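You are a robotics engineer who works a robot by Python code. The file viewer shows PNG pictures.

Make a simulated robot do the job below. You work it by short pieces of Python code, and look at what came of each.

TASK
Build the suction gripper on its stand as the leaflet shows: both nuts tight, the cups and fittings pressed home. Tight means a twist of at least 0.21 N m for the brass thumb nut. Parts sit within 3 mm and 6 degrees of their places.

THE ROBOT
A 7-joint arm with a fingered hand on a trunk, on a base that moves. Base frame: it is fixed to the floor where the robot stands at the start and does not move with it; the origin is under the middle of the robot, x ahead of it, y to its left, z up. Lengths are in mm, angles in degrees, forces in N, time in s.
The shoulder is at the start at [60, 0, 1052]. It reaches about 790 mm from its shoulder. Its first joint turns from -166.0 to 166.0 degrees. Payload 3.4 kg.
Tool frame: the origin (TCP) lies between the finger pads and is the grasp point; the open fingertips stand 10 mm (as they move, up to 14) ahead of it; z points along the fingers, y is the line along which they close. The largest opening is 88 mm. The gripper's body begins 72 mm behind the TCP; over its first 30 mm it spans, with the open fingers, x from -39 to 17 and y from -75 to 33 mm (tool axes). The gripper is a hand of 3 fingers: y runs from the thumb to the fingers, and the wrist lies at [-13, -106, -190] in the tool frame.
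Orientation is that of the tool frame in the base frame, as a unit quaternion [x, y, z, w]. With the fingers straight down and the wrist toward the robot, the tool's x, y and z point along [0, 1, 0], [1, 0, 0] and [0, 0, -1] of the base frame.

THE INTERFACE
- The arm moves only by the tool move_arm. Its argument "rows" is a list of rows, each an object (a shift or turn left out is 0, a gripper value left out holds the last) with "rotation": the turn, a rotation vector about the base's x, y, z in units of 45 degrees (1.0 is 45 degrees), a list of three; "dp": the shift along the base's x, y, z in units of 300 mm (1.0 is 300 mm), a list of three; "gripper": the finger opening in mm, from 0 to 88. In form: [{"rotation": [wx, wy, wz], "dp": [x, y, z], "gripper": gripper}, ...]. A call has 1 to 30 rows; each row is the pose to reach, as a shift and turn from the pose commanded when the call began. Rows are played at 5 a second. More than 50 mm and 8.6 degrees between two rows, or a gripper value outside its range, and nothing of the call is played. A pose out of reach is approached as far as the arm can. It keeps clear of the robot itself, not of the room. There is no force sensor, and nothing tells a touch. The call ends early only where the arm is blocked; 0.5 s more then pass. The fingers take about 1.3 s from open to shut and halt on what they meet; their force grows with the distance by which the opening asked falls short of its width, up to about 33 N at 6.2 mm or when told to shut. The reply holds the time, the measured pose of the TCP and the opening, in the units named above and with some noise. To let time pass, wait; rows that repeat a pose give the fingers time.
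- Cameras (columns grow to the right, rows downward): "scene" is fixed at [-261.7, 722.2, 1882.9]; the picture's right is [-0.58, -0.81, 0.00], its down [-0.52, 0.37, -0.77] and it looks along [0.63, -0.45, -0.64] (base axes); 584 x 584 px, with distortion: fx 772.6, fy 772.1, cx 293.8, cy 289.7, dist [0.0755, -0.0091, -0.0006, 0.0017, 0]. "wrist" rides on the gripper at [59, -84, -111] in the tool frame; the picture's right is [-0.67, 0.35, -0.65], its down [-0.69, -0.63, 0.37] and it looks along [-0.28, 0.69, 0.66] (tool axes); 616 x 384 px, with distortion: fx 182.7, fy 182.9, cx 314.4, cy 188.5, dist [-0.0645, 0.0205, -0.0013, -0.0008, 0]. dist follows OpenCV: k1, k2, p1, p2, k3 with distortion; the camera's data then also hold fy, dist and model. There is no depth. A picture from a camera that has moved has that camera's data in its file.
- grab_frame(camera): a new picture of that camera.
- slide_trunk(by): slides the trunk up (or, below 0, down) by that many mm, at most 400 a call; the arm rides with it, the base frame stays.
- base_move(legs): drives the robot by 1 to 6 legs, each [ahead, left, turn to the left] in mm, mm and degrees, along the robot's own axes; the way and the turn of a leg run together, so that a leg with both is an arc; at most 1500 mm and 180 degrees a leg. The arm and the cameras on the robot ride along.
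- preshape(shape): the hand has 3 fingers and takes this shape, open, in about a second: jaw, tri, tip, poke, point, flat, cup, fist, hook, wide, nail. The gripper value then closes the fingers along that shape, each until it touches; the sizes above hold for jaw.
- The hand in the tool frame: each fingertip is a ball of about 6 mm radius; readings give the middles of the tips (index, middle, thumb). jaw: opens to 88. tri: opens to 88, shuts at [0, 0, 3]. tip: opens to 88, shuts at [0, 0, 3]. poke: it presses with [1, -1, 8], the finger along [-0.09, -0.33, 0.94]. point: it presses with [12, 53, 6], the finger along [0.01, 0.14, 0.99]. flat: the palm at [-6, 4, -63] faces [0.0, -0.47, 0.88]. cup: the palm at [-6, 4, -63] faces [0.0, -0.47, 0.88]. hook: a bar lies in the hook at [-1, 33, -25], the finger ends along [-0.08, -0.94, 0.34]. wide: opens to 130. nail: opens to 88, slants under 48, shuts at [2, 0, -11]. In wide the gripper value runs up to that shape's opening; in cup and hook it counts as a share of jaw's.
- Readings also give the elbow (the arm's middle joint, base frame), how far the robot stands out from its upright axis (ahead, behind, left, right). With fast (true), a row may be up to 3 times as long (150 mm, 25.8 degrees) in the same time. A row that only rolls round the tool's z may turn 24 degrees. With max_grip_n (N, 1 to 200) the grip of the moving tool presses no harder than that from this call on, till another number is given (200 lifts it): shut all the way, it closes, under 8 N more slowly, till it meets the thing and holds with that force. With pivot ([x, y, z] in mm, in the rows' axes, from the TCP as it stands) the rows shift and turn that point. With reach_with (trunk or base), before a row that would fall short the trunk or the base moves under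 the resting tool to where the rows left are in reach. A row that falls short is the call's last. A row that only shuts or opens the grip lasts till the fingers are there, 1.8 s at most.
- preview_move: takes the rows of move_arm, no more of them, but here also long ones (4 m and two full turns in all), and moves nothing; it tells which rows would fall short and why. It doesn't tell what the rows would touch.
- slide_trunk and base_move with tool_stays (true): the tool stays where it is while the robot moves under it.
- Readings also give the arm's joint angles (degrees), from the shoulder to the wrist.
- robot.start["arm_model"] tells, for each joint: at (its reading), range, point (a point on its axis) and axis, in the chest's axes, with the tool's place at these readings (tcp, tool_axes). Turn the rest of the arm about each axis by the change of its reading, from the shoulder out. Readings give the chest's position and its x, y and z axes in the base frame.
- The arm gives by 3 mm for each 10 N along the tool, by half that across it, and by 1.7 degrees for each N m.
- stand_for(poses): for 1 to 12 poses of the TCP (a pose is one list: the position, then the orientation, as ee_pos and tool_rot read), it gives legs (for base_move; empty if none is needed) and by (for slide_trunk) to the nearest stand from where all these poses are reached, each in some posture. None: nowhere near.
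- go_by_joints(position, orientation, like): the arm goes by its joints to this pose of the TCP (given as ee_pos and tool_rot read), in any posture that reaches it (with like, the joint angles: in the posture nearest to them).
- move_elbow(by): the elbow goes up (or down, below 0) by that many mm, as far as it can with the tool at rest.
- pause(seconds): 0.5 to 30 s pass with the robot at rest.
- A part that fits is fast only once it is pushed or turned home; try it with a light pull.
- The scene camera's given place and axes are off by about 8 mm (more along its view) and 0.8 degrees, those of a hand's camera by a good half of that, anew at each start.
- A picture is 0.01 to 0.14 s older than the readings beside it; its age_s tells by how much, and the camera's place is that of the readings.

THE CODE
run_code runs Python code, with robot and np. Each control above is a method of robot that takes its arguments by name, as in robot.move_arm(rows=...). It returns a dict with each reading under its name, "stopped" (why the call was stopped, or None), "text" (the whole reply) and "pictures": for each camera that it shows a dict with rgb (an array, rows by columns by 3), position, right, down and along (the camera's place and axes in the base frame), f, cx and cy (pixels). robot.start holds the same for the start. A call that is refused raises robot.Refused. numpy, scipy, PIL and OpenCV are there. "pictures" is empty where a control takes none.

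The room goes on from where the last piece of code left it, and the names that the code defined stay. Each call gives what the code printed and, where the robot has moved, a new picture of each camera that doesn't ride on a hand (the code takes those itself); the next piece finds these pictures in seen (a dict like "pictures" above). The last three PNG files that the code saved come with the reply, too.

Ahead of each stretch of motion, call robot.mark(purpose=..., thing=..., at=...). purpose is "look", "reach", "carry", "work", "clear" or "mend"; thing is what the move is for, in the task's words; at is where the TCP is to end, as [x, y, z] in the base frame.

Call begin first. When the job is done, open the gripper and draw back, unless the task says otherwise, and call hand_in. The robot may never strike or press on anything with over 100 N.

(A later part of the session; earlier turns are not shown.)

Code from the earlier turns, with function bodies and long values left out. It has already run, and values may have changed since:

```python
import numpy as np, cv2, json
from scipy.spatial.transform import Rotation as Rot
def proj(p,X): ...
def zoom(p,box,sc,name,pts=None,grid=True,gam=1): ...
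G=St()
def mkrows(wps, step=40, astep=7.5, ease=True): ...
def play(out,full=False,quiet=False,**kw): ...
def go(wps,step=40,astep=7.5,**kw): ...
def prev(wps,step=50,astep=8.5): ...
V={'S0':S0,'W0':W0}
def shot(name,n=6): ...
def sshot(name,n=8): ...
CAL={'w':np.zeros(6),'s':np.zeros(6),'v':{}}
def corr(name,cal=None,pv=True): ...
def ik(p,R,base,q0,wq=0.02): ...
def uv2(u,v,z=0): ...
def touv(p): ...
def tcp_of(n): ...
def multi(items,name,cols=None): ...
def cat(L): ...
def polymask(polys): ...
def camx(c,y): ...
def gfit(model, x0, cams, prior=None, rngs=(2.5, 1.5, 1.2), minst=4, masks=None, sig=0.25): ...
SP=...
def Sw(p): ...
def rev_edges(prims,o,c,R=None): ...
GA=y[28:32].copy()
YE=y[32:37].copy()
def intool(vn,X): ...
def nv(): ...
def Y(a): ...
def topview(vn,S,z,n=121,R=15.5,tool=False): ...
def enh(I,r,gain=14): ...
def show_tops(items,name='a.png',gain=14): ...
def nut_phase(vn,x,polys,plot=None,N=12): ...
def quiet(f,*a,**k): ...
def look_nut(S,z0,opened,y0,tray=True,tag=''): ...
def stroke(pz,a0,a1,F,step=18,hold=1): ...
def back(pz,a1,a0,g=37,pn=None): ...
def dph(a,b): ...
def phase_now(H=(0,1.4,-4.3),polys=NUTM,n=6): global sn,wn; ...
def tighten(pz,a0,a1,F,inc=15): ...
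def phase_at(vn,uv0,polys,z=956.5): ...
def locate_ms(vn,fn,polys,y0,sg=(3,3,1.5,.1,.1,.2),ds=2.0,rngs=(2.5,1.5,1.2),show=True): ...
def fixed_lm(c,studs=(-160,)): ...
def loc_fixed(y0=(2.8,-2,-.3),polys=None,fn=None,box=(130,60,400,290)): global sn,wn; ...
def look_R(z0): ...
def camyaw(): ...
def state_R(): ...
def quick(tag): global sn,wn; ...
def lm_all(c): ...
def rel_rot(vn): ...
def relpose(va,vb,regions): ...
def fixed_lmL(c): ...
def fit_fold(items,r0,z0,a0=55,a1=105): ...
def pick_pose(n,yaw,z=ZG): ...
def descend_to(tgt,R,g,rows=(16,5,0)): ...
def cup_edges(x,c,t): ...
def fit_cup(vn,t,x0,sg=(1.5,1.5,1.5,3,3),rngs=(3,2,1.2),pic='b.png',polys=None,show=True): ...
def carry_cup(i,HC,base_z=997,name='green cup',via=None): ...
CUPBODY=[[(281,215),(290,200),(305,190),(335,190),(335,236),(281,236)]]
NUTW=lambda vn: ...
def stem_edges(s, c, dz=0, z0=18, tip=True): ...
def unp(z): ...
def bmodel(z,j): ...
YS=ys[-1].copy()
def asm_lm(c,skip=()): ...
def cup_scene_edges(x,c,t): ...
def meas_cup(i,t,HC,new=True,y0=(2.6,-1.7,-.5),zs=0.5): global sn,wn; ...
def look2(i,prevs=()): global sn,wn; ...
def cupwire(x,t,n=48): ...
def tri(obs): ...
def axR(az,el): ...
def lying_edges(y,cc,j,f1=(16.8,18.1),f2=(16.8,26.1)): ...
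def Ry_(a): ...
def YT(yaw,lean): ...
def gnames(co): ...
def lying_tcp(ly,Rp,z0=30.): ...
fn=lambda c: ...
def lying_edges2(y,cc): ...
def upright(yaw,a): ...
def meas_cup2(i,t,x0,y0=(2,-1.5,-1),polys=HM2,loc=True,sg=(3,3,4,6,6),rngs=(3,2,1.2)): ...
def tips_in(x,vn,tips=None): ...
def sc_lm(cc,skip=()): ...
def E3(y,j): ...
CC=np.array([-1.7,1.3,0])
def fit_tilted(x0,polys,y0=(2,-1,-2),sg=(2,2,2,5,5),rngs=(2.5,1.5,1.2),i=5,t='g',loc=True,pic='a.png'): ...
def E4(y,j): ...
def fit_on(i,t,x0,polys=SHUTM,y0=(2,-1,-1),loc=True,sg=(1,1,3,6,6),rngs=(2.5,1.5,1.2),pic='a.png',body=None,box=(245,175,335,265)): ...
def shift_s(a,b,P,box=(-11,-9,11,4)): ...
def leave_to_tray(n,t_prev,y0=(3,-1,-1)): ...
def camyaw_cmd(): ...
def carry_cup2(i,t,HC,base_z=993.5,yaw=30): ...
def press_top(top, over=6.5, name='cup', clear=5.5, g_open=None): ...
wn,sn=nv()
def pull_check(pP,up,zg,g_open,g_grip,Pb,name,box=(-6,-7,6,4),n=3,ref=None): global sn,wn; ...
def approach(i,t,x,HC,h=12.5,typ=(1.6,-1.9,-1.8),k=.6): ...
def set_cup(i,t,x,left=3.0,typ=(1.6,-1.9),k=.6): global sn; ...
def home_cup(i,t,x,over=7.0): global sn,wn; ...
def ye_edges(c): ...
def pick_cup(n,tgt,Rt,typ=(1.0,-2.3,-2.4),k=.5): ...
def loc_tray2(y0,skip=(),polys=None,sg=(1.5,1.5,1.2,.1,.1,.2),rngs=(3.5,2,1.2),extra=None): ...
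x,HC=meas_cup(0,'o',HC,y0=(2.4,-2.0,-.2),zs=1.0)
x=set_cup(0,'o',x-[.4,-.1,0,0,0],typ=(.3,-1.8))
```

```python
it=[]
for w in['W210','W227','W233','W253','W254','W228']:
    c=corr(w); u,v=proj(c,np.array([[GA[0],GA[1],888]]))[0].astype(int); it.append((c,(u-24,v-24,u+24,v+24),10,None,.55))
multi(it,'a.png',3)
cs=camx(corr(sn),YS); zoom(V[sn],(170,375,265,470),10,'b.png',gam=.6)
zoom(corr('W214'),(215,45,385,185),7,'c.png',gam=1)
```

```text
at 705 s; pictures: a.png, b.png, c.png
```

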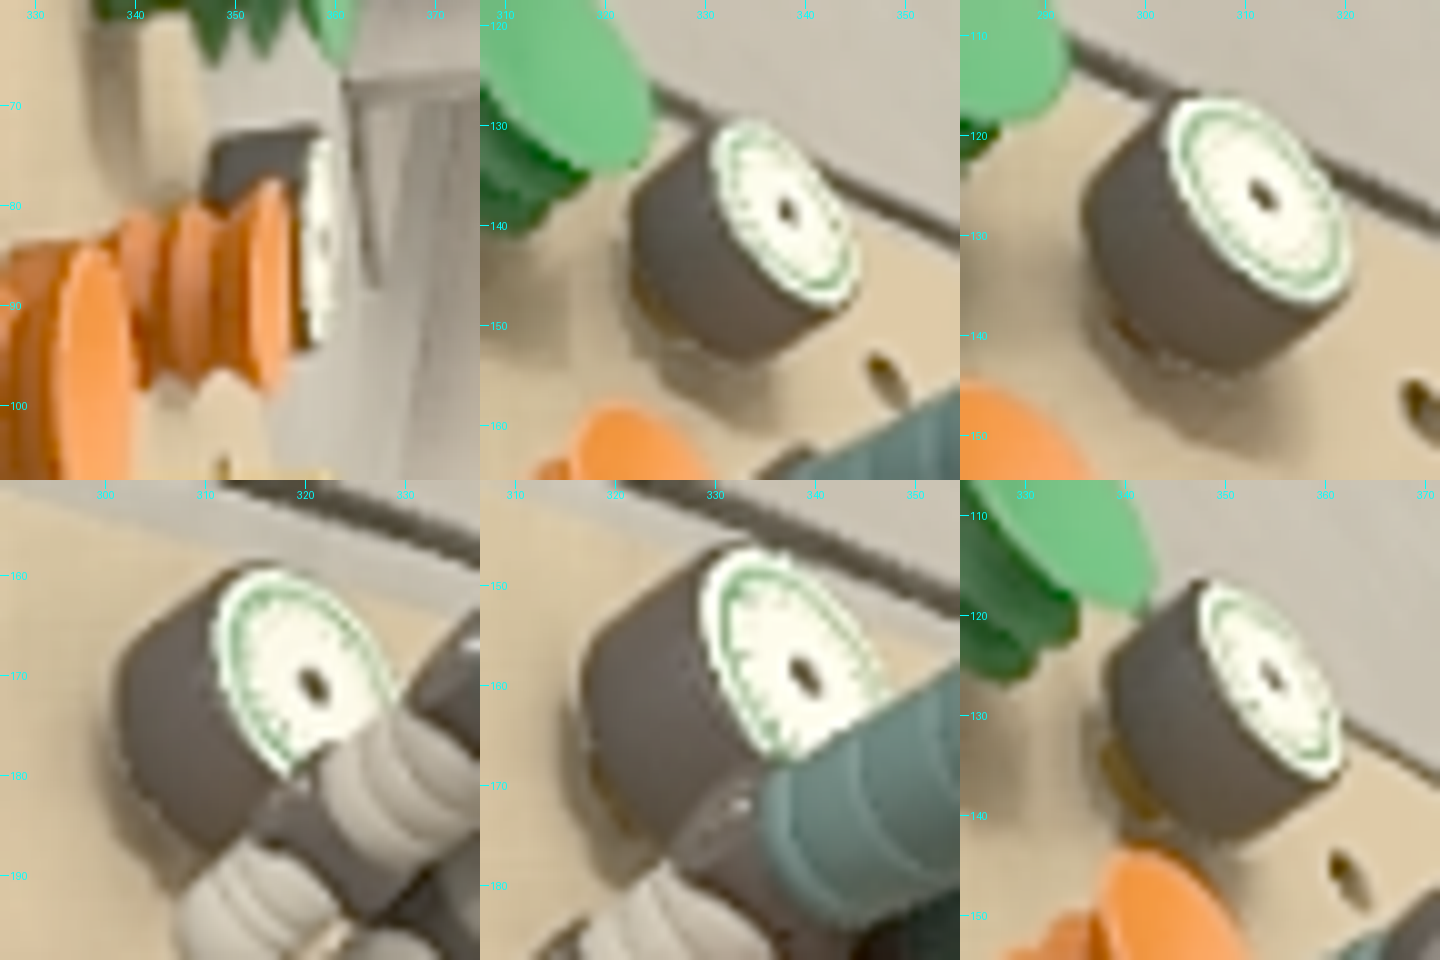

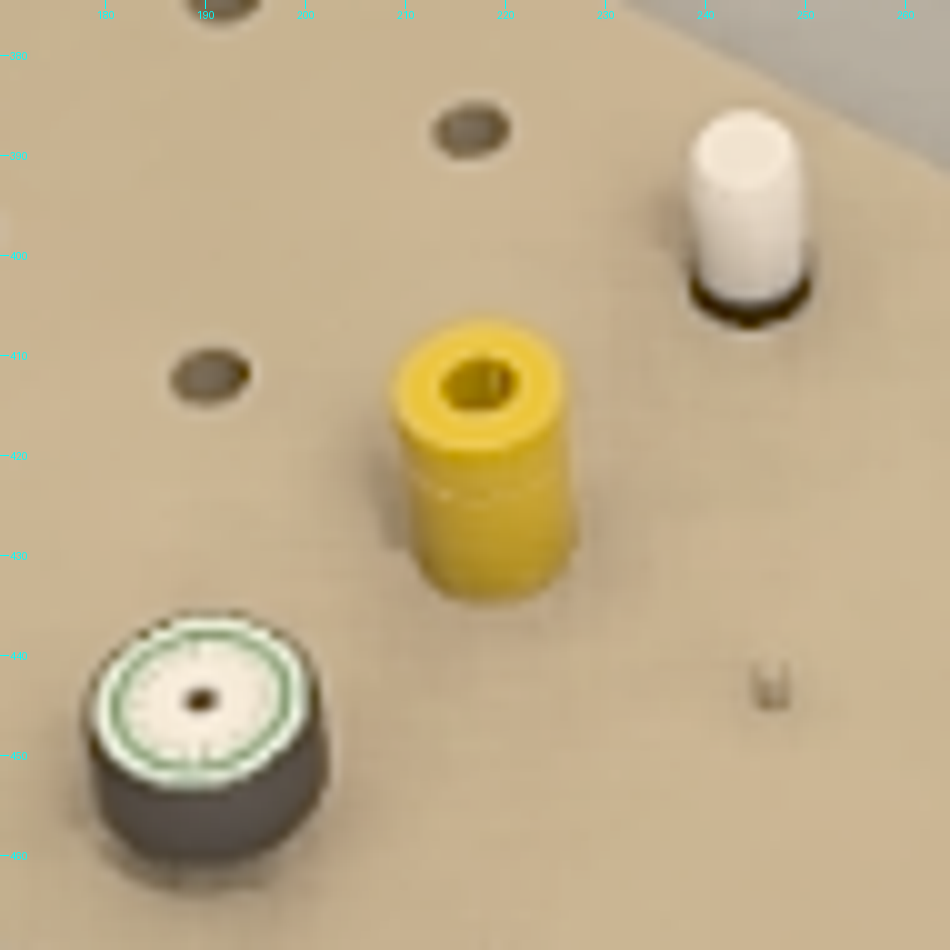

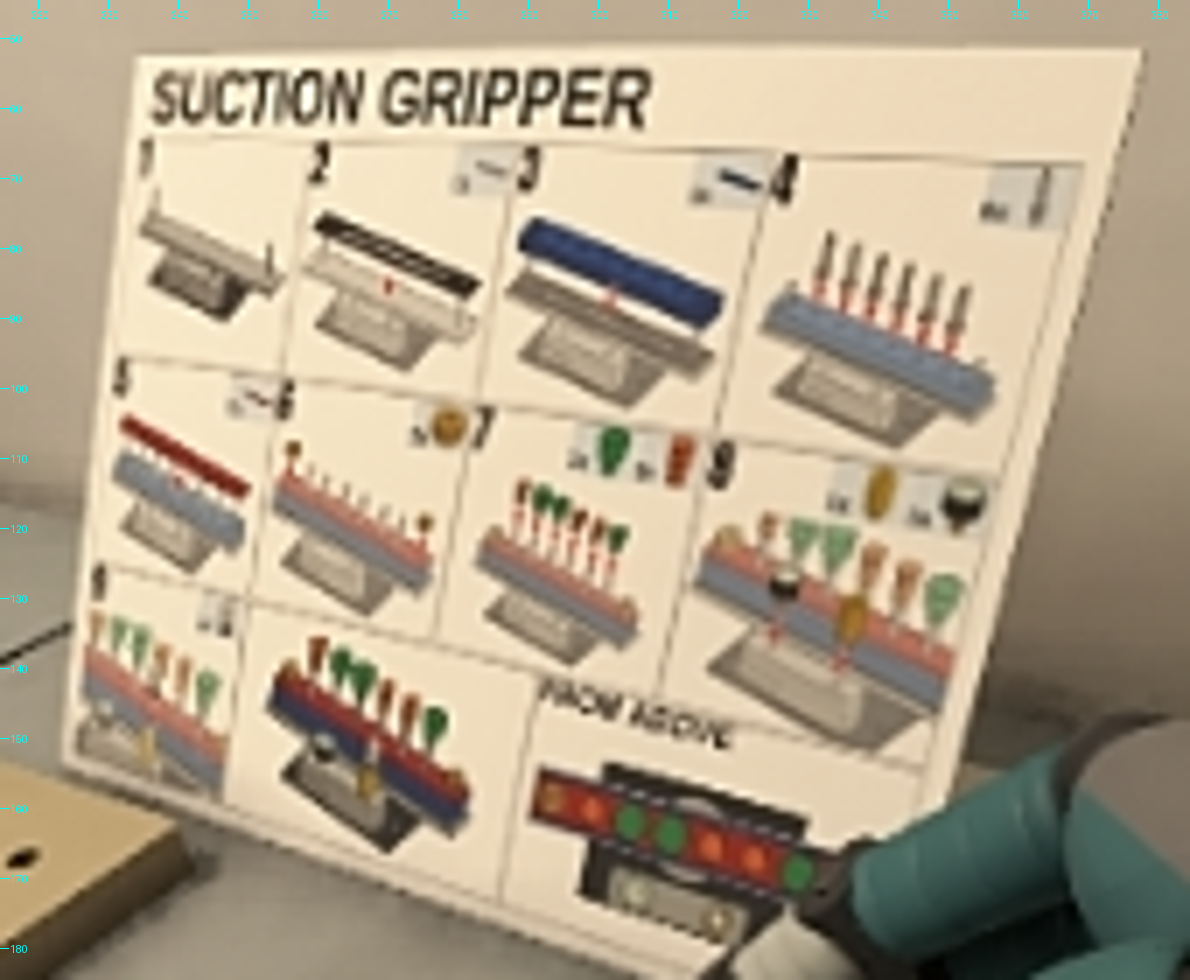

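```python
HALL=[[(280,255),(284,236),(300,230),(322,228),(330,212),(312,212),(302,204),(304,188),(315,176),(335,158),(375,142),(616,120),(616,384),(470,384),(440,300),(395,235),(350,268),(305,272)]]
vs=['W227','W233','W253','W254','W228','W255']; cams=[corr(w) for w in vs]
def Eg(y,j): return (cams[j],)+rev_edges([('circ',y[3],y[2],24),('cyl',y[4],y[5]+3,y[2]-3,5),('near',y[4],y[5],80,14)],[y[0],y[1],0],cams[j])
x0=np.r_[GA[:4],18.5,881]
xg,sd,info=gfit(Eg,x0,cams,prior=lambda y:(y-x0)/3,masks=[polymask(HALL)]*6,rngs=(2.5,1.5,1.2)); print('gauge',xg,sd,info)
it=[]
for j,c in enumerate(cams):
    u,v=proj(c,np.array([[GA[0],GA[1],888]]))[0].astype(int); it.append((c,(u-24,v-24,u+24,v+24),8,np.vstack([proj(c,Eg(xg,j)[1]),proj(c,rev_edges([('near',9.,872.1,70,8)],[xg[0],xg[1],0],c)[0])]),.55))
multi(it,'a.png',3)
vs=['W240','W241','W247','W248','W255','W233']; cams=[corr(w) for w in vs]
def Ey(y,j): return (cams[j],)+rev_edges([('circ',y[3],y[2],24),('circ',y[4],y[2],14),('cyl',y[5],880,906,6),('near',y[5],y[6],70,10)],[y[0],y[1],0],cams[j])
x0=np.r_[YE[:5],13.75,872.1]
xy,sd,info=gfit(Ey,x0,cams,prior=lambda y:(y-x0)/2,masks=[polymask(HALL)]*6,rngs=(2,1.5,1.2)); print('ejector',xy,sd,info)
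it=[]
for j,c in enumerate(cams):
    u,v=proj(c,np.array([[YE[0],YE[1],891]]))[0].astype(int); it.append((c,(u-32,v-32,u+32,v+32),6,proj(c,Ey(xy,j)[1]),.7))
multi(it,'b.png',3)
vs=['W240','W241','W253','W254','W255','W210']; cams=[corr(w) for w in vs]
def Es(y,j): return (cams[j],)+rev_edges([('far',y[3],y[2],60,10),('cyl',y[4],882,902,6),('near',y[5],872.1,80,12),('near',y[4],y[6],60,8)],[y[0],y[1],0],cams[j])
x0=np.r_[548.7,278.7,906.2,8.2,9.5,10.2,877.5]
xs,sd,info=gfit(Es,x0,cams,prior=lambda y:(y-x0)/2,masks=[polymask(HALL)]*6,rngs=(2.5,1.5,1.2)); print('silencer',xs,sd,info)
it=[]
for j,c in enumerate(cams):
    u,v=proj(c,np.array([[xs[0],xs[1],889]]))[0].astype(int); it.append((c,(u-27,v-27,u+27,v+27),7,proj(c,Es(xs,j)[1]),.9))
multi(it,'c.png',3)
```

```text
gauge [500.7 410.5 900.7  16.7  18.6 882.8] [0.1 0.1 0.1 0.1 0.1 0.1] [(42, 0.11), (44, 0.15), (24, 0.1), (21, 0.17), (47, 0.11), (47, 0.12)]
ejector [524.8 344.6 910.6  14.    6.   13.8 872.5] [0.1 0.  0.1 0.  0.  0.  0.1] [(54, 0.1), (57, 0.11), (59, 0.2), (55, 0.19), (60, 0.11), (29, 0.11)]
silencer [549.  278.7 906.5   8.3   9.4  10.4 878.4] [0.1 0.  0.2 0.2 0.  0.1 0.1] [(42, 0.14), (41, 0.2), (42, 0.12), (41, 0.11), (41, 0.19), (28, 0.1)]
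at 705 s; pictures: a.png, b.png, c.png
```

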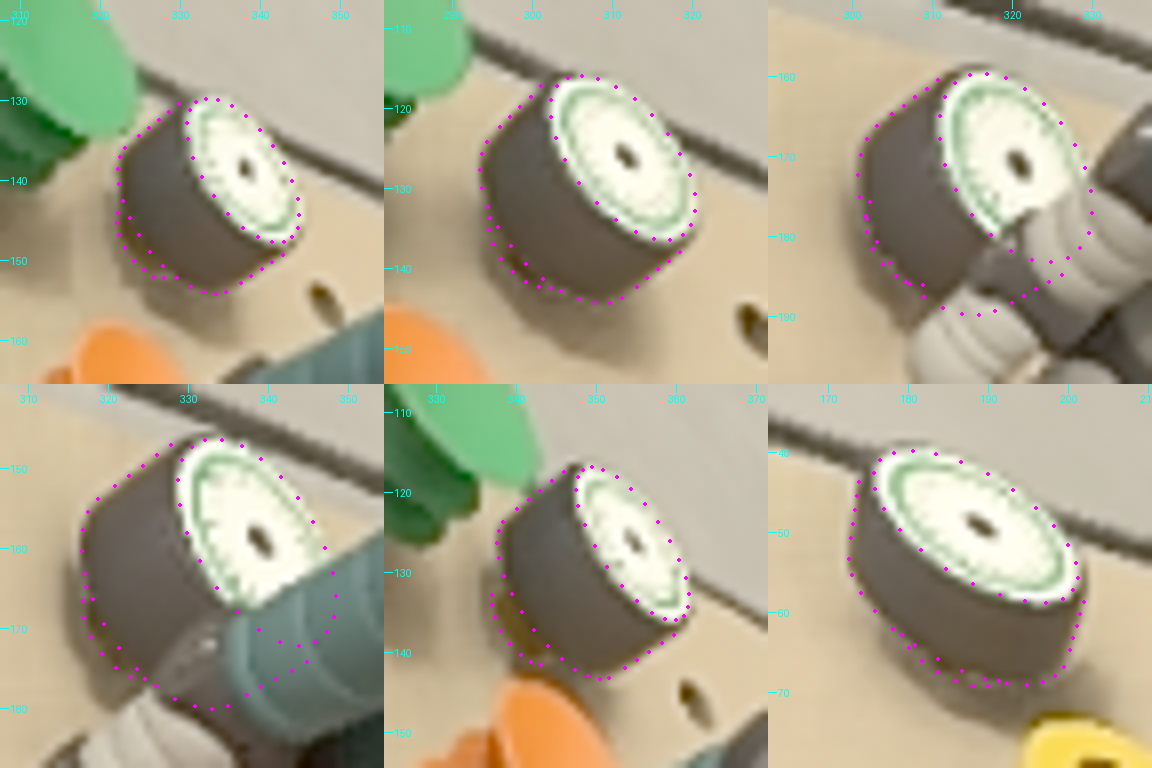

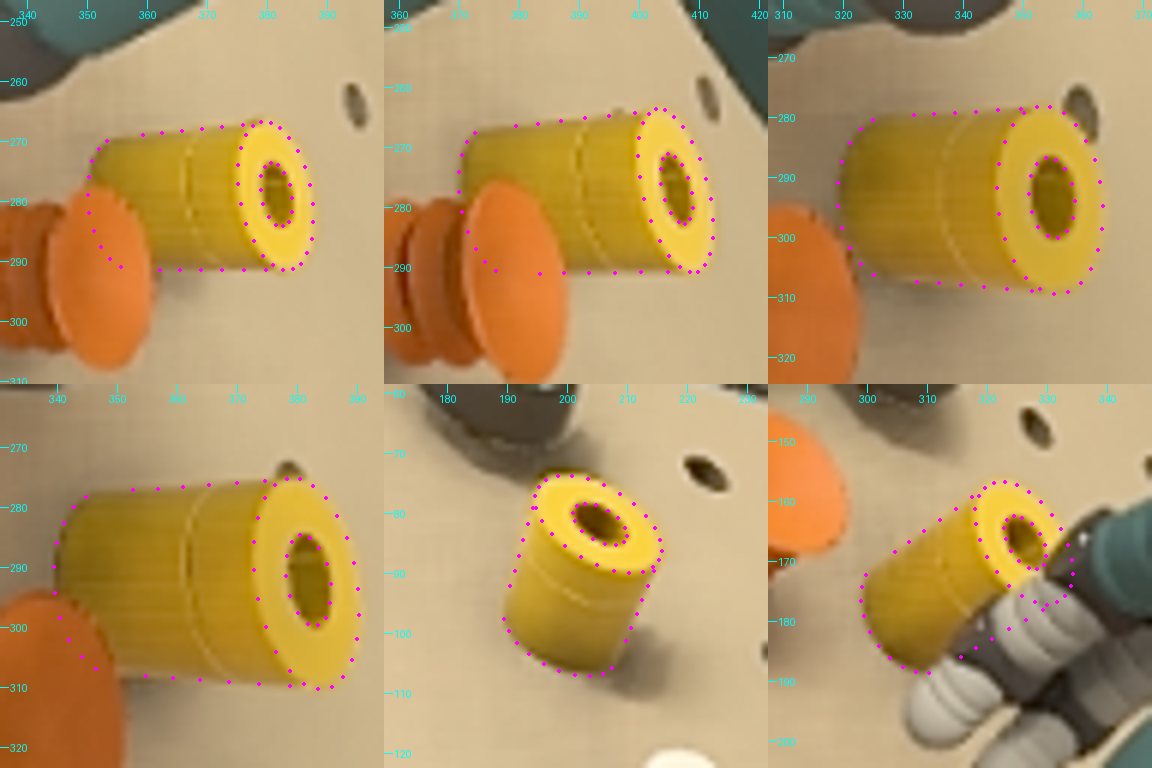

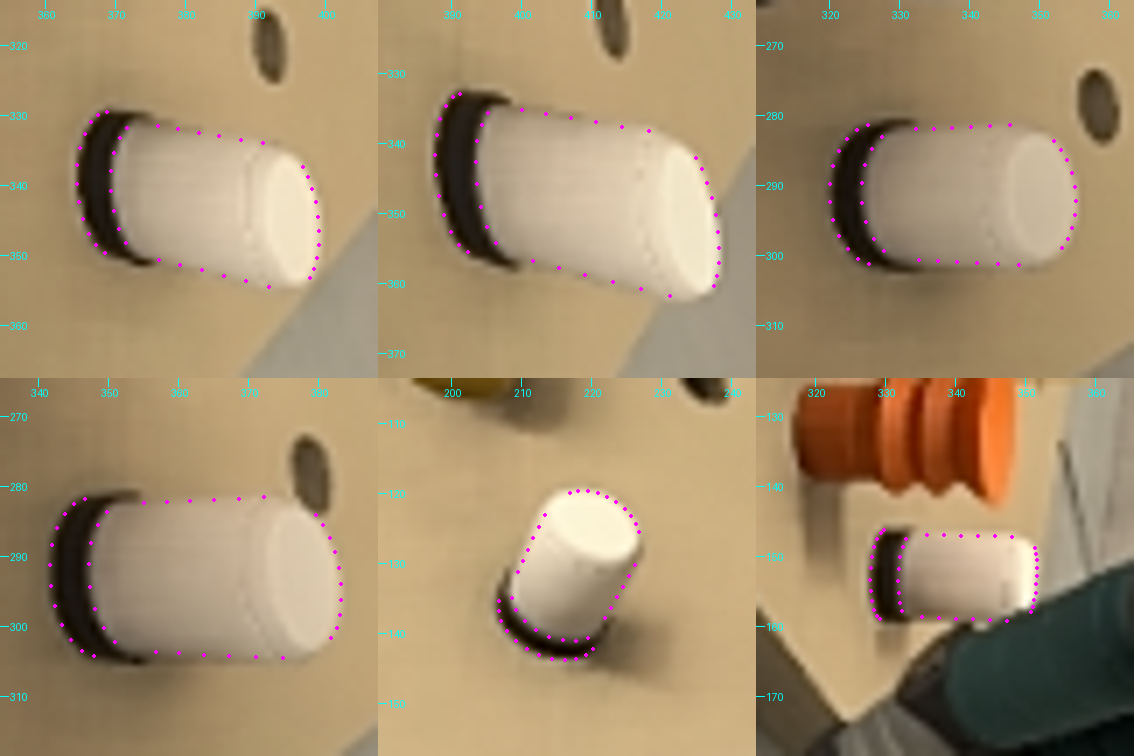

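```python
FP={'ga':np.array([500.7,410.5,872.1]),'ye':np.array([524.8,344.6,872.1]),'si':np.array([549.,278.7,872.1])}
FN={'ga':'gauge','ye':'ejector','si':'silencer'}; FOPEN={'ga':52,'ye':44,'si':36}; FGRP={'ga':33,'ye':23,'si':14}; FZ={'ga':22.2,'ye':26.,'si':23.}; FH={'ga':28.6,'ye':38.4,'si':34.4}
def fprims(n,scene=False):
    if n=='ga': return [('circ',16.7,28.6,36),('cyl',18.6,13.5,25.5,5),('near',18.6,10.7,85,18)]
    if n=='ye': return [('circ',13.95,38.45,30),('circ',6.0,38.45,14),('cyl',13.8,3,35,9),('near',13.8,0.3,80,14)]
    if n=='si': return [('far',8.3,34.4,70,10),('cyl',9.4,9,30,7),('near',10.4,0,80,14),('near',9.4,6.3,60,8)]
def tiltR(x): return Rot.from_rotvec(np.radians([x[3],x[4],0])).as_matrix()
def f_edges(n,x,c,extra=()): return rev_edges(fprims(n)+list(extra),x[:3],c,tiltR(x))
ONTRAY=['ga','ye','si']
def tray_lm(c,skip=()): return cat([f_edges(n,np.r_[FP[n],0,0],c) for n in ONTRAY if n not in skip])
def loc_tray3(y0,polys,skip=(),extra=None,sg=(1.5,1.5,1.2,.1,.1,.2)):
    global wn,sn
    wn,sn=nv(); shot(wn); print(wn); f_=(lambda c:tray_lm(c,skip)) if extra is None else (lambda c:cat([tray_lm(c,skip),extra(c)]))
    y=locate_ms(wn,f_,polys,y0,sg=sg,ds=1.5); ok=gfit.ok[0]; c=corr(wn)
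    zoom(c,(200,130,460,384),4,'a.png',pts=proj(c,f_(c)[0][ok]),gam=.8); return y
def fpick_pose(n,yaw): R=Y(yaw); return FP[n]+[0,0,FZ[n]]-R@CC,R
tgt,Rt=fpick_pose('ga',60); ph=tgt-[.5,-1.3,-2.4]+[0,0,28]
p=G.p.copy(); R=G.R; u0,v0,_=touv(p); u1,v1,_=touv(ph)
robot.mark(purpose='clear',thing='orange cup',at=[p[0],p[1],1040])
play([(p,R,38),(p+[0,0,8],R,38),(np.r_[p[:2],1028],R,40)],quiet=True,max_grip_n=6)
robot.mark(purpose='reach',thing='gauge',at=list(tgt))
wp=[(uv2(u0-3,v0+16,1044),Y(32),44),(uv2(u0,v0+75,1036),Y(39),52),(uv2(u1-3,v1-50,962),Y(57),52),(ph+[0,0,7],Rt,52),(ph,Rt,52),(ph,Rt,52)]
prev(wp)
r=go(wp,step=44,full=True)
OPM=[[(279,250),(284,241),(300,238),(318,234),(327,222),(330,206),(314,206),(305,194),(313,178),(335,160),(372,146),(420,140),(616,120),(616,384),(470,384),(440,300),(395,235),(350,272),(305,273)]]
y=loc_tray3((2,-.8,-.8),OPM); print('tcp-target',tcp_of(wn)[0]-tgt)
```

```text
every row is in reach
fingertips at the last pose, as now bent (base frame): [[497.0, 437.0, 921.0], [512.0, 434.0, 920.0], [493.0, 385.0, 921.0]]
t 710.4 pos [496.3 412.5 923.7] err [-2.   1.7 -1. ] rerr [0.25, 0.21, -0.11] w 50.7 stop None
  J [-32.1, 38.6, 12.9, 52.2, 5.1, 54.8, -21.7] elb [341.3, 30.1, 1081.9] base [179.8, -140.1, 19.9] chest [175.3, -141.9, 897.9] tips [[5.4, 31.2, 2.6], [-9.7, 32.2, 3.5], [0.1, -31.6, 3.2]]
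W259
loc W259 [ 3.57 -0.12 -0.98 -0.03 -0.01  0.14] [0.24 0.25 0.16] [(120, 0.11)] tcp-cmd [ 1.31  0.62 -1.77] [0.25 0.15 0.05]
tcp-target [ 0.8  1.9 28.6]
at 710 s; pictures: scene, a.png
```

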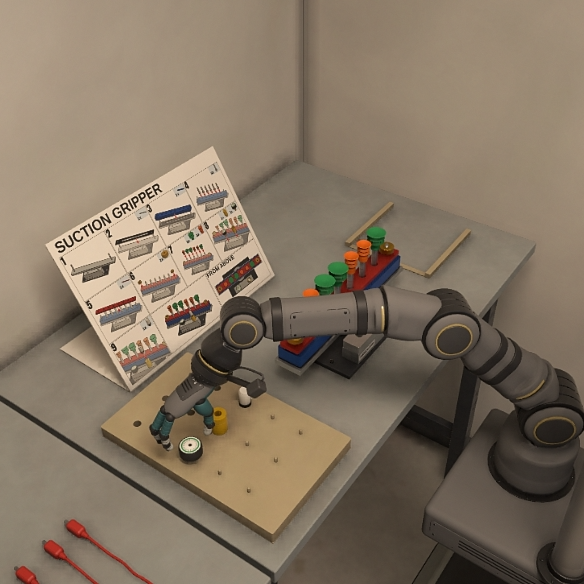

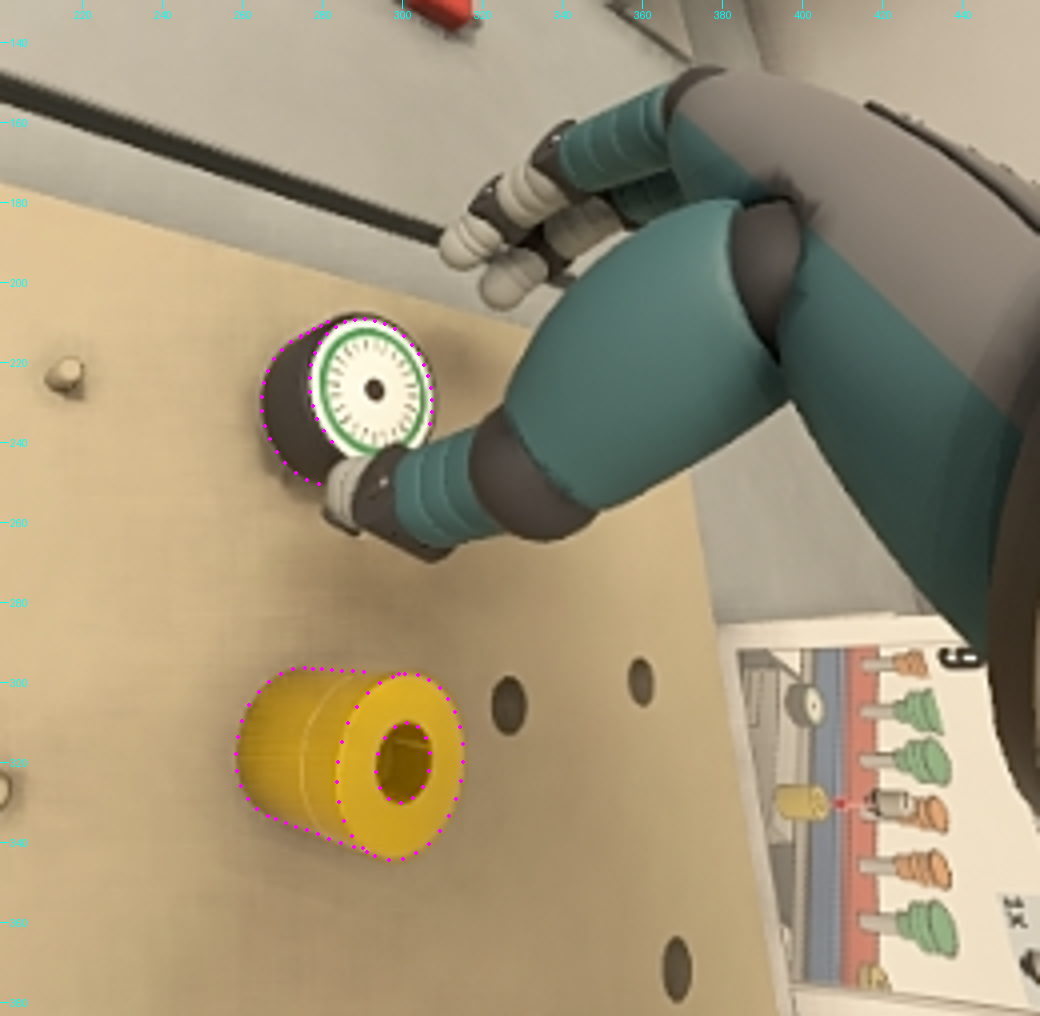

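```python
def fit_f(n,x0,polys,sg=(1,1,.5,2,2),rngs=(3,2,1.2),scene=None,smask=None,pic='b.png',box=(262,175,352,265),extra=()):
    c=corr(wn); x0=np.array(x0,float); cams=[c]+([camx(corr(sn),YS)] if scene else [])
    def E_(y,j): return (cams[j],)+(f_edges(n,y,c,extra) if j==0 else rev_edges(scene,y[:3],cams[1],tiltR(y)))
    x,sd,info=gfit(E_,x0,cams,prior=lambda y:(y-x0)/np.array(sg),masks=[polymask(polys),None if smask is None else polymask(smask)][:len(cams)],rngs=rngs); oks=gfit.ok
    tp,tR=tcp_of(wn); ax=tiltR(x)[:,2]
    with np.printoptions(precision=2): print(n,x,sd,info,'seat in tool',intool(wn,x[:3]),'axis in tool',np.degrees(tR.T@ax)[:2])
    it=[(c,box,8,proj(c,E_(x,0)[1][oks[0]]),.7)]
    if scene:
        u,v=proj(cams[1],x[None,:3])[0].astype(int); it.append((cams[1],(u-25,v-28,u+25,v+22),14,proj(cams[1],E_(x,1)[1][oks[1]]),.6))
    if pic: multi(it,pic,2)
    return x,(intool(wn,x[:3]),tR.T@ax)
GHM=[[(283,245),(287,237),(300,233),(318,229),(327,220),(331,206),(322,197),(308,190),(313,178),(335,160),(372,146),(420,140),(616,120),(616,384),(470,384),(440,300),(395,235),(350,270),(305,268)]]
def pick_f(n,tgt,Rt,typ,cap,polys,k=.5):
    cur=tcp_of(wn)[0]-G.p
    p=descend_to(tgt+k*(cur-np.array(typ)),Rt,FOPEN[n],rows=(17,6,1,0))
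    r=play([(p,Rt,FGRP[n]),(p,Rt,FGRP[n])],full=True,max_grip_n=cap)
    ONTRAY.remove(n)
    if ONTRAY: loc_tray3(CAL['v'][wn][:3],list(polys)+CUPBODY,sg=(1.2,1.2,1,.1,.1,.15))
    else:
        y0=CAL['v'][wn].copy(); w2,s2=nv(); globals().update(wn=w2,sn=s2); shot(w2); CAL['v'][w2]=y0
    x,HC=fit_f(n,np.r_[FP[n],0,0],polys,sg=(1.5,1.5,.7,2,2)); print(tips_in(x,wn)); return x,HC
x,HC=pick_f('ga',tgt,Rt,(.9,-.6,-2.2),6,GHM)
```

```text
t 713.0 pos [498.2 409.8 895.9] err [ 0.5  0.3 -0.4] rerr [0.25, 0.21, -0.11] w 32.6 stop None
  J [-31.0, 37.5, 13.4, 59.3, 5.8, 49.0, -23.1] elb [344.5, 27.3, 1086.8] base [179.8, -140.1, 19.9] chest [175.3, -141.9, 897.9] tips [[5.0, 21.4, 3.0], [-9.9, 22.1, 3.2], [0.2, -23.9, 2.7]]
W260
loc W260 [ 3.87 -1.48 -1.44 -0.05  0.14 -0.04] [0.24 0.28 0.2 ] [(76, 0.17)] tcp-cmd [ 2.35 -0.89 -2.1 ] [ 0.26  0.23 -0.02]
ga [500.69 409.5  871.67   0.04   1.21] [0.23 0.39 0.41 0.39 0.32] [(37, 0.06)] seat in tool [-0.59  0.9  22.52] axis in tool [-0.93  0.39]
[[  22.7   19.6   94.2]
 [  24.5   19.6   57.6]
 [  23.3   19.7 -102.1]]
at 713 s; pictures: scene, a.png, b.png
```

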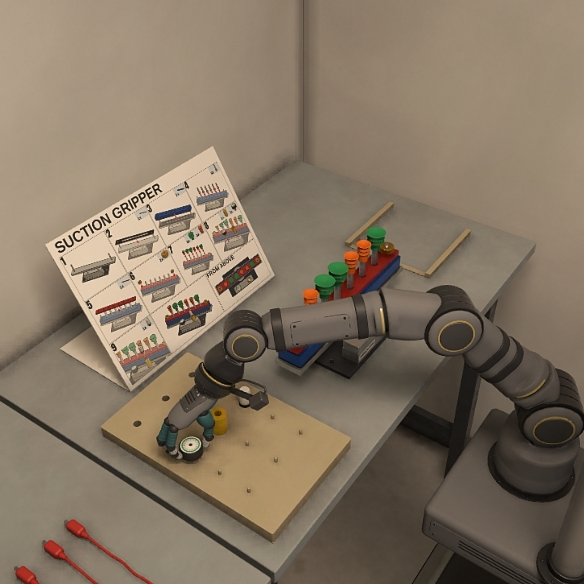

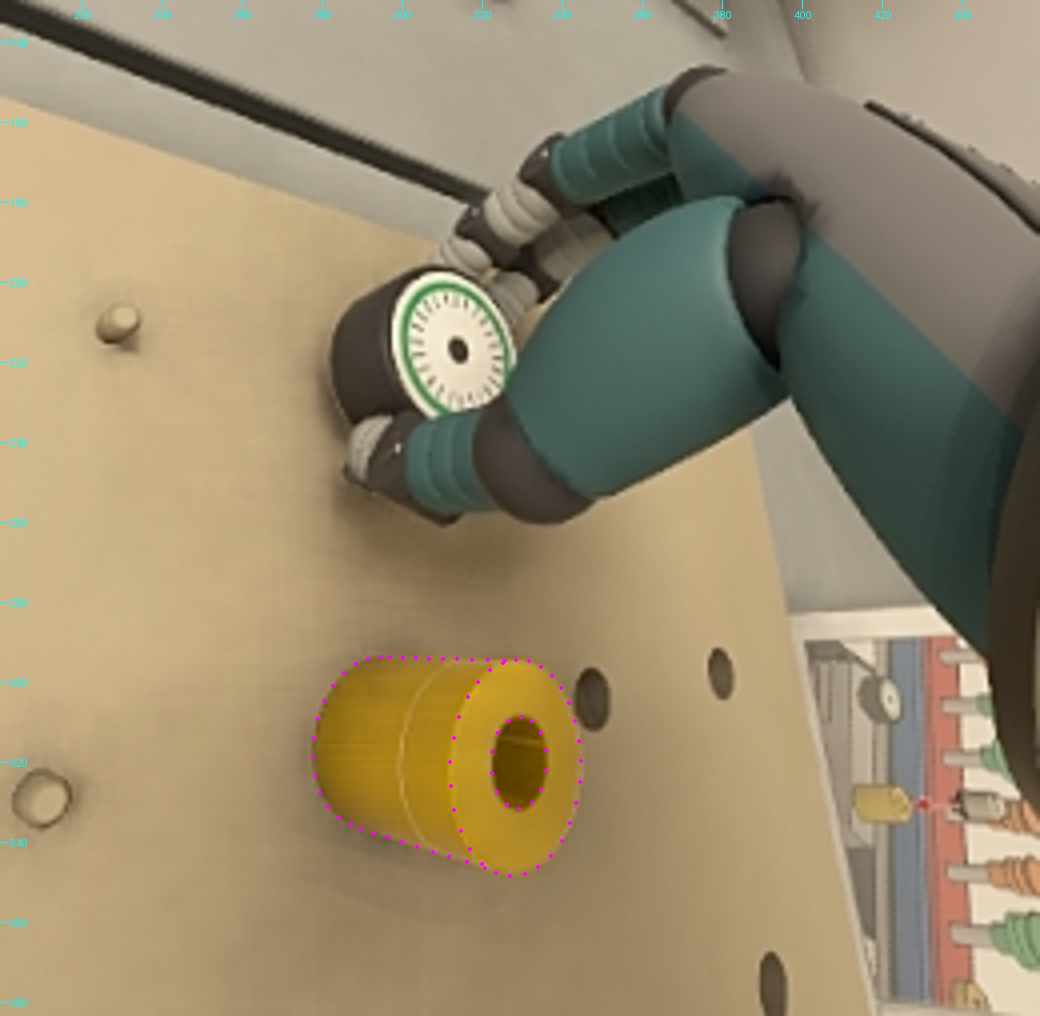

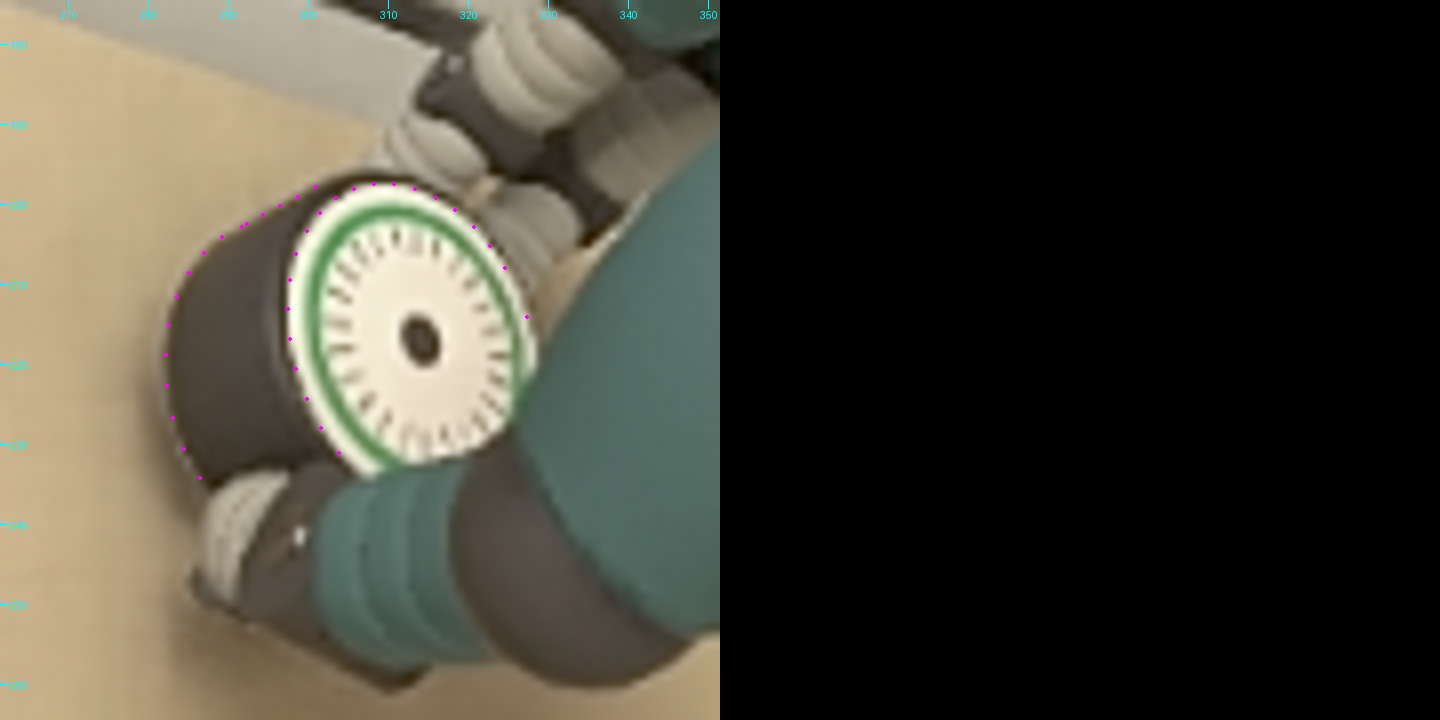

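```python
PL=Sw([SP['px'],SP['py'],0]) if callable(Sw) else None; PRt=Sw([SP['px'],-SP['py'],0]); print(PL,PRt)
p=G.p.copy(); R=G.R.copy(); g=FGRP['ga']
robot.mark(purpose='carry',thing='gauge',at=list(PL+[0,0,25]))
r=play([(p+[0,0,h],R,g) for h in(4,12,26,42,42)],full=True)
y=loc_tray3(CAL['v'][wn][:3],list(GHM)+CUPBODY); sshot(sn)
tp,tR=tcp_of(wn); ax=tR@HC[1]
x,HC=fit_f('ga',np.r_[tp+tR@HC[0],np.degrees([-ax[1],ax[0]])],GHM,sg=(1.5,1.5,1.5,2,2),scene=[('near',18.6,10.7,60,8)])
```

```text
[548.9  28.  901. ] [579.8 -56.7 901. ]
t 714.4 pos [496.3 410.6 936.6] err [-1.4  1.1 -1.7] rerr [0.25, 0.21, -0.11] w 30.2 stop None
  J [-32.3, 38.5, 12.9, 50.0, 4.8, 57.0, -21.2] elb [346.2, 31.3, 1080.1] base [179.8, -140.1, 19.9] chest [175.3, -141.9, 897.9] tips [[4.9, 21.8, 3.5], [-9.9, 20.5, 3.7], [-0.2, -25.5, 3.2]]
W261
loc W261 [ 3.45 -0.83 -1.5   0.05  0.06  0.02] [0.3  0.38 0.27] [(76, 0.1)] tcp-cmd [ 1.02  0.3  -2.68] [ 0.24  0.15 -0.04]
ga [499.16 410.12 912.06  -0.13   1.07] [0.18 0.25 0.23 0.41 0.32] [(37, 0.08), (8, 0.1)] seat in tool [-0.46  0.29 23.55] axis in tool [-0.84  0.53]
at 714 s; pictures: scene, a.png, b.png
```

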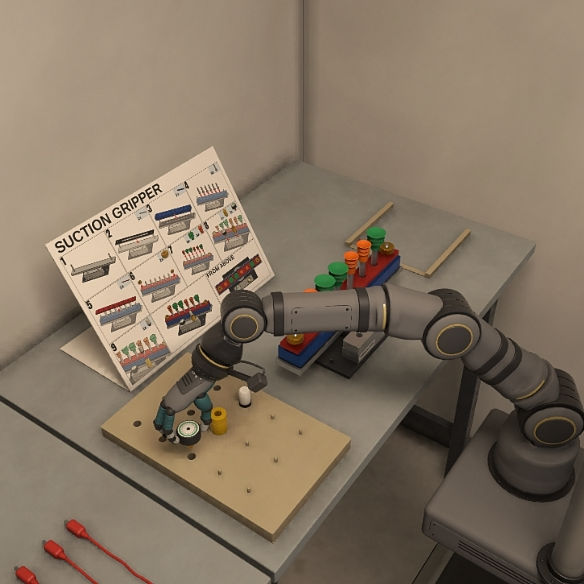

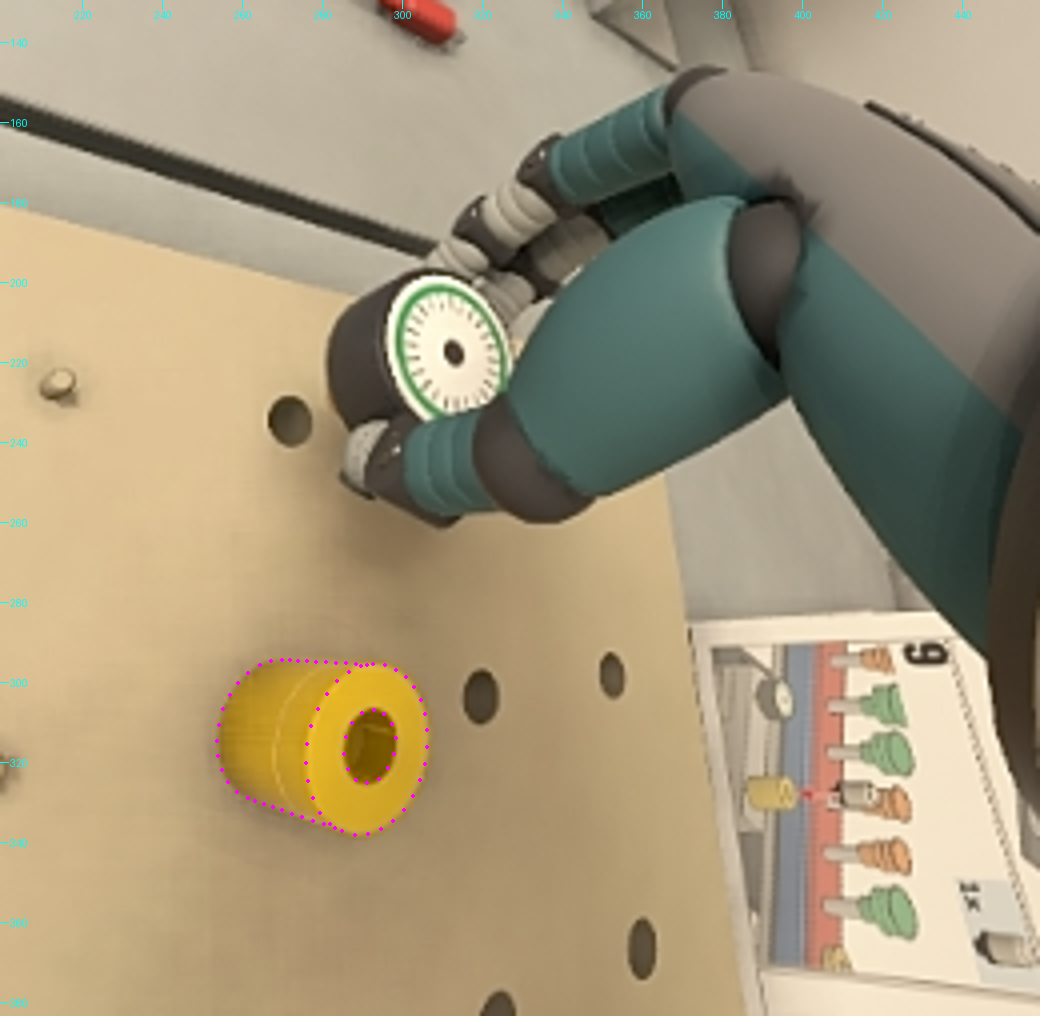

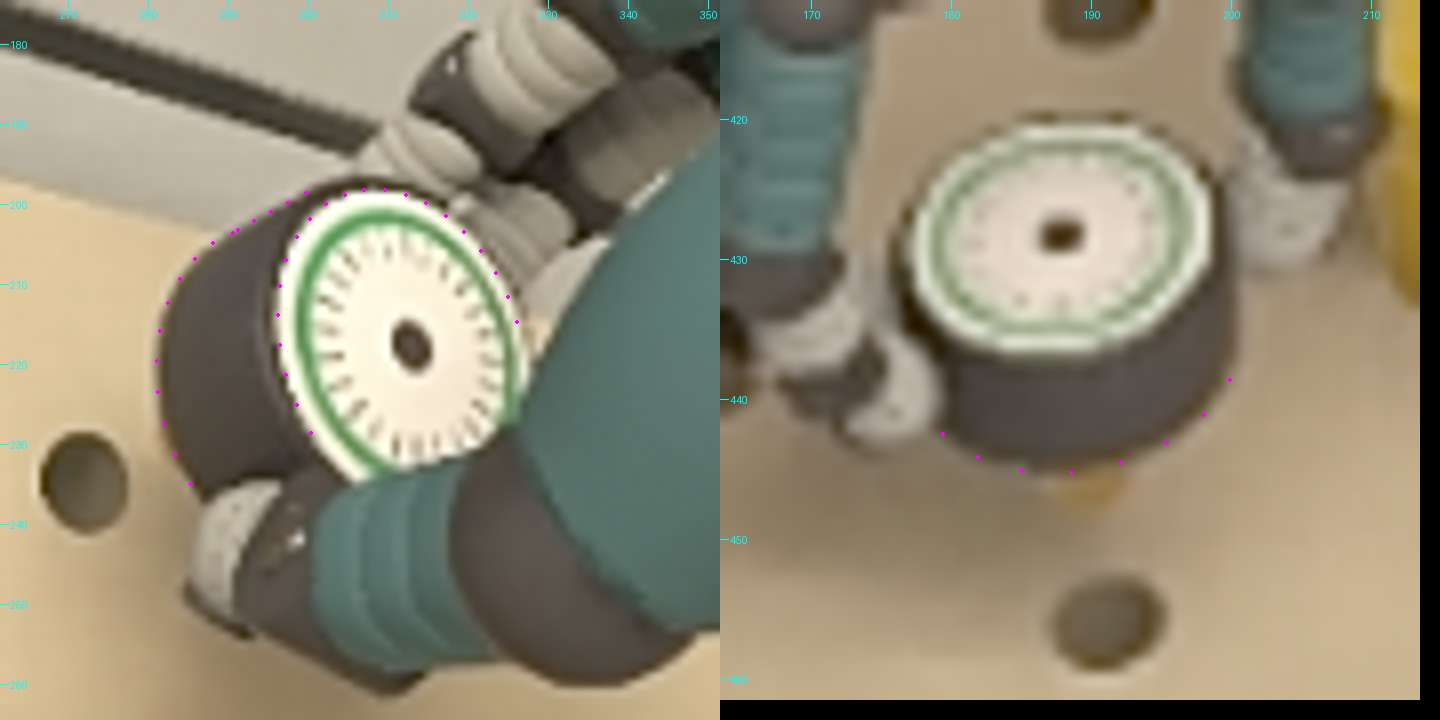

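```python
cs=camx(corr(sn),YS)
for L in(8,10,12,14,16): print(L,proj(cs,rev_edges([('near',5.3,-L,1,2)],x[:3],cs)[0])[0])
def carry_f(n,HC,dest,hover,yaw=75,via=None):
    g=FGRP[n]; R2=Y(yaw); p2=dest+[0,0,hover]-R2@HC[0]-OFFP; y0=camyaw_cmd()
    u0,v0,z0=touv(G.p); u2,v2,z2=touv(p2); zt=max(968,z2+18)
    wp=[(uv2(u0-12,v0-10,z0+24),Y(y0+1),g),(uv2(545,max(min(v0-75,70),25),zt+6),Y(y0+(yaw-y0)*.45),g),(uv2(u2-8,-30,zt+4),Y(yaw-3),g),(uv2(u2-4,v2+35,z2+16),R2,g),(uv2(u2-.5,v2+6,z2+7),R2,g),(p2+[0,0,2],R2,g),(p2,R2,g),(p2,R2,g)]
    return wp
OFFP=np.array([1.5,-1.7,-1.8])
wp=carry_f('ga',HC,PL,21); prev(wp)
q=np.array(G.last['joint angles']); BASE=(179.8,-140.1,19.9,897.9)
for p_,R_,g_ in mkrows(wp)[::2]:
    q,e=ik(p_,R_,BASE,q); print(np.round(touv(p_)),q.round(0),round(e,1))
```

```text
8 [190.5 446.5]
10 [190.6 447.3]
12 [190.7 448.1]
14 [190.8 448.9]
16 [190.9 449.7]
every row is in reach
fingertips at the last pose, as now bent (base frame): [[539.0, 50.0, 943.0], [553.0, 51.0, 943.0], [548.0, 4.0, 944.0]]
[595. 206. 962.] [-32.  34.  14.  53.   5.  59. -22.] 0.0
[570. 138. 968.] [-22.  18.  14.  75.  15.  56. -34.] 0.0
[545.  70. 974.] [-16.   5.  11.  89.  26.  58. -49.] 0.0
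[526.   3. 973.] [-11.  -3.   5.  99.  33.  64. -63.] 0.0
[518. -61. 969.] [ -7.  -6.  -2. 103.  36.  71. -76.] 0.0
[ 520. -124.  963.] [ -2.  -5.  -8. 102.  37.  78. -87.] 0.0
[ 524. -159.  949.] [  1.  -3. -11. 103.  37.  80. -93.] 0.0
[ 524. -159.  947.] [  1.  -3. -11. 103.  37.  80. -94.] 0.0
at 714 s; pictures: scene
```

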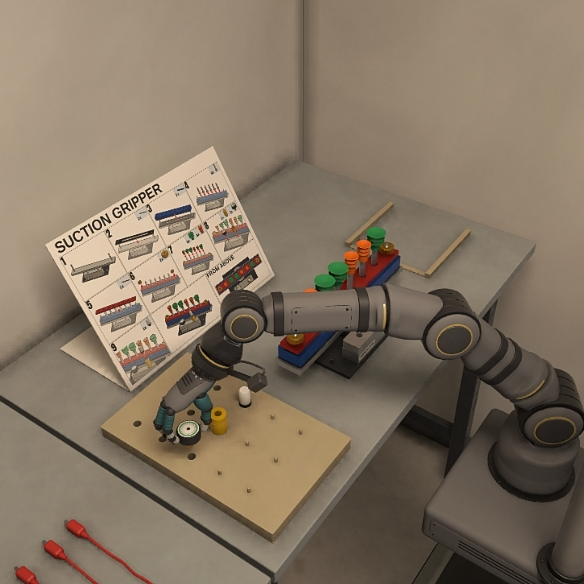

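```python
wp=carry_f('ga',HC,PL,19)
r=go(wp,step=38,full=True)
wn,sn=nv(); shot(wn); sshot(sn); print(wn)
cs=camx(corr(sn),YS); u,v=proj(cs,PL[None]+[0,0,20])[0].astype(int)
zoom(V[sn],(u-45,v-60,u+55,v+40),9,'a.png',gam=.7); zoom(corr(wn),(100,0,500,384),2.6,'b.png',pts=proj(corr(wn),asm_lm(corr(wn))[0]),gam=.8)
```

```text
t 718.2 pos [546.2  29.9 945.2] err [-0.8  0.5 -0.2] rerr [-0.01, 0.34, -0.2] w 30.3 stop None
  J [8.2, -1.4, -3.8, 102.2, 37.6, 79.7, -93.8] elb [259.9, -121.3, 1160.6] base [179.8, -140.1, 19.9] chest [175.3, -142.5, 897.9] tips [[4.9, 21.8, 3.5], [-9.9, 20.5, 3.7], [-0.2, -25.5, 3.2]]
W262
at 718 s; pictures: scene, a.png, b.png
```

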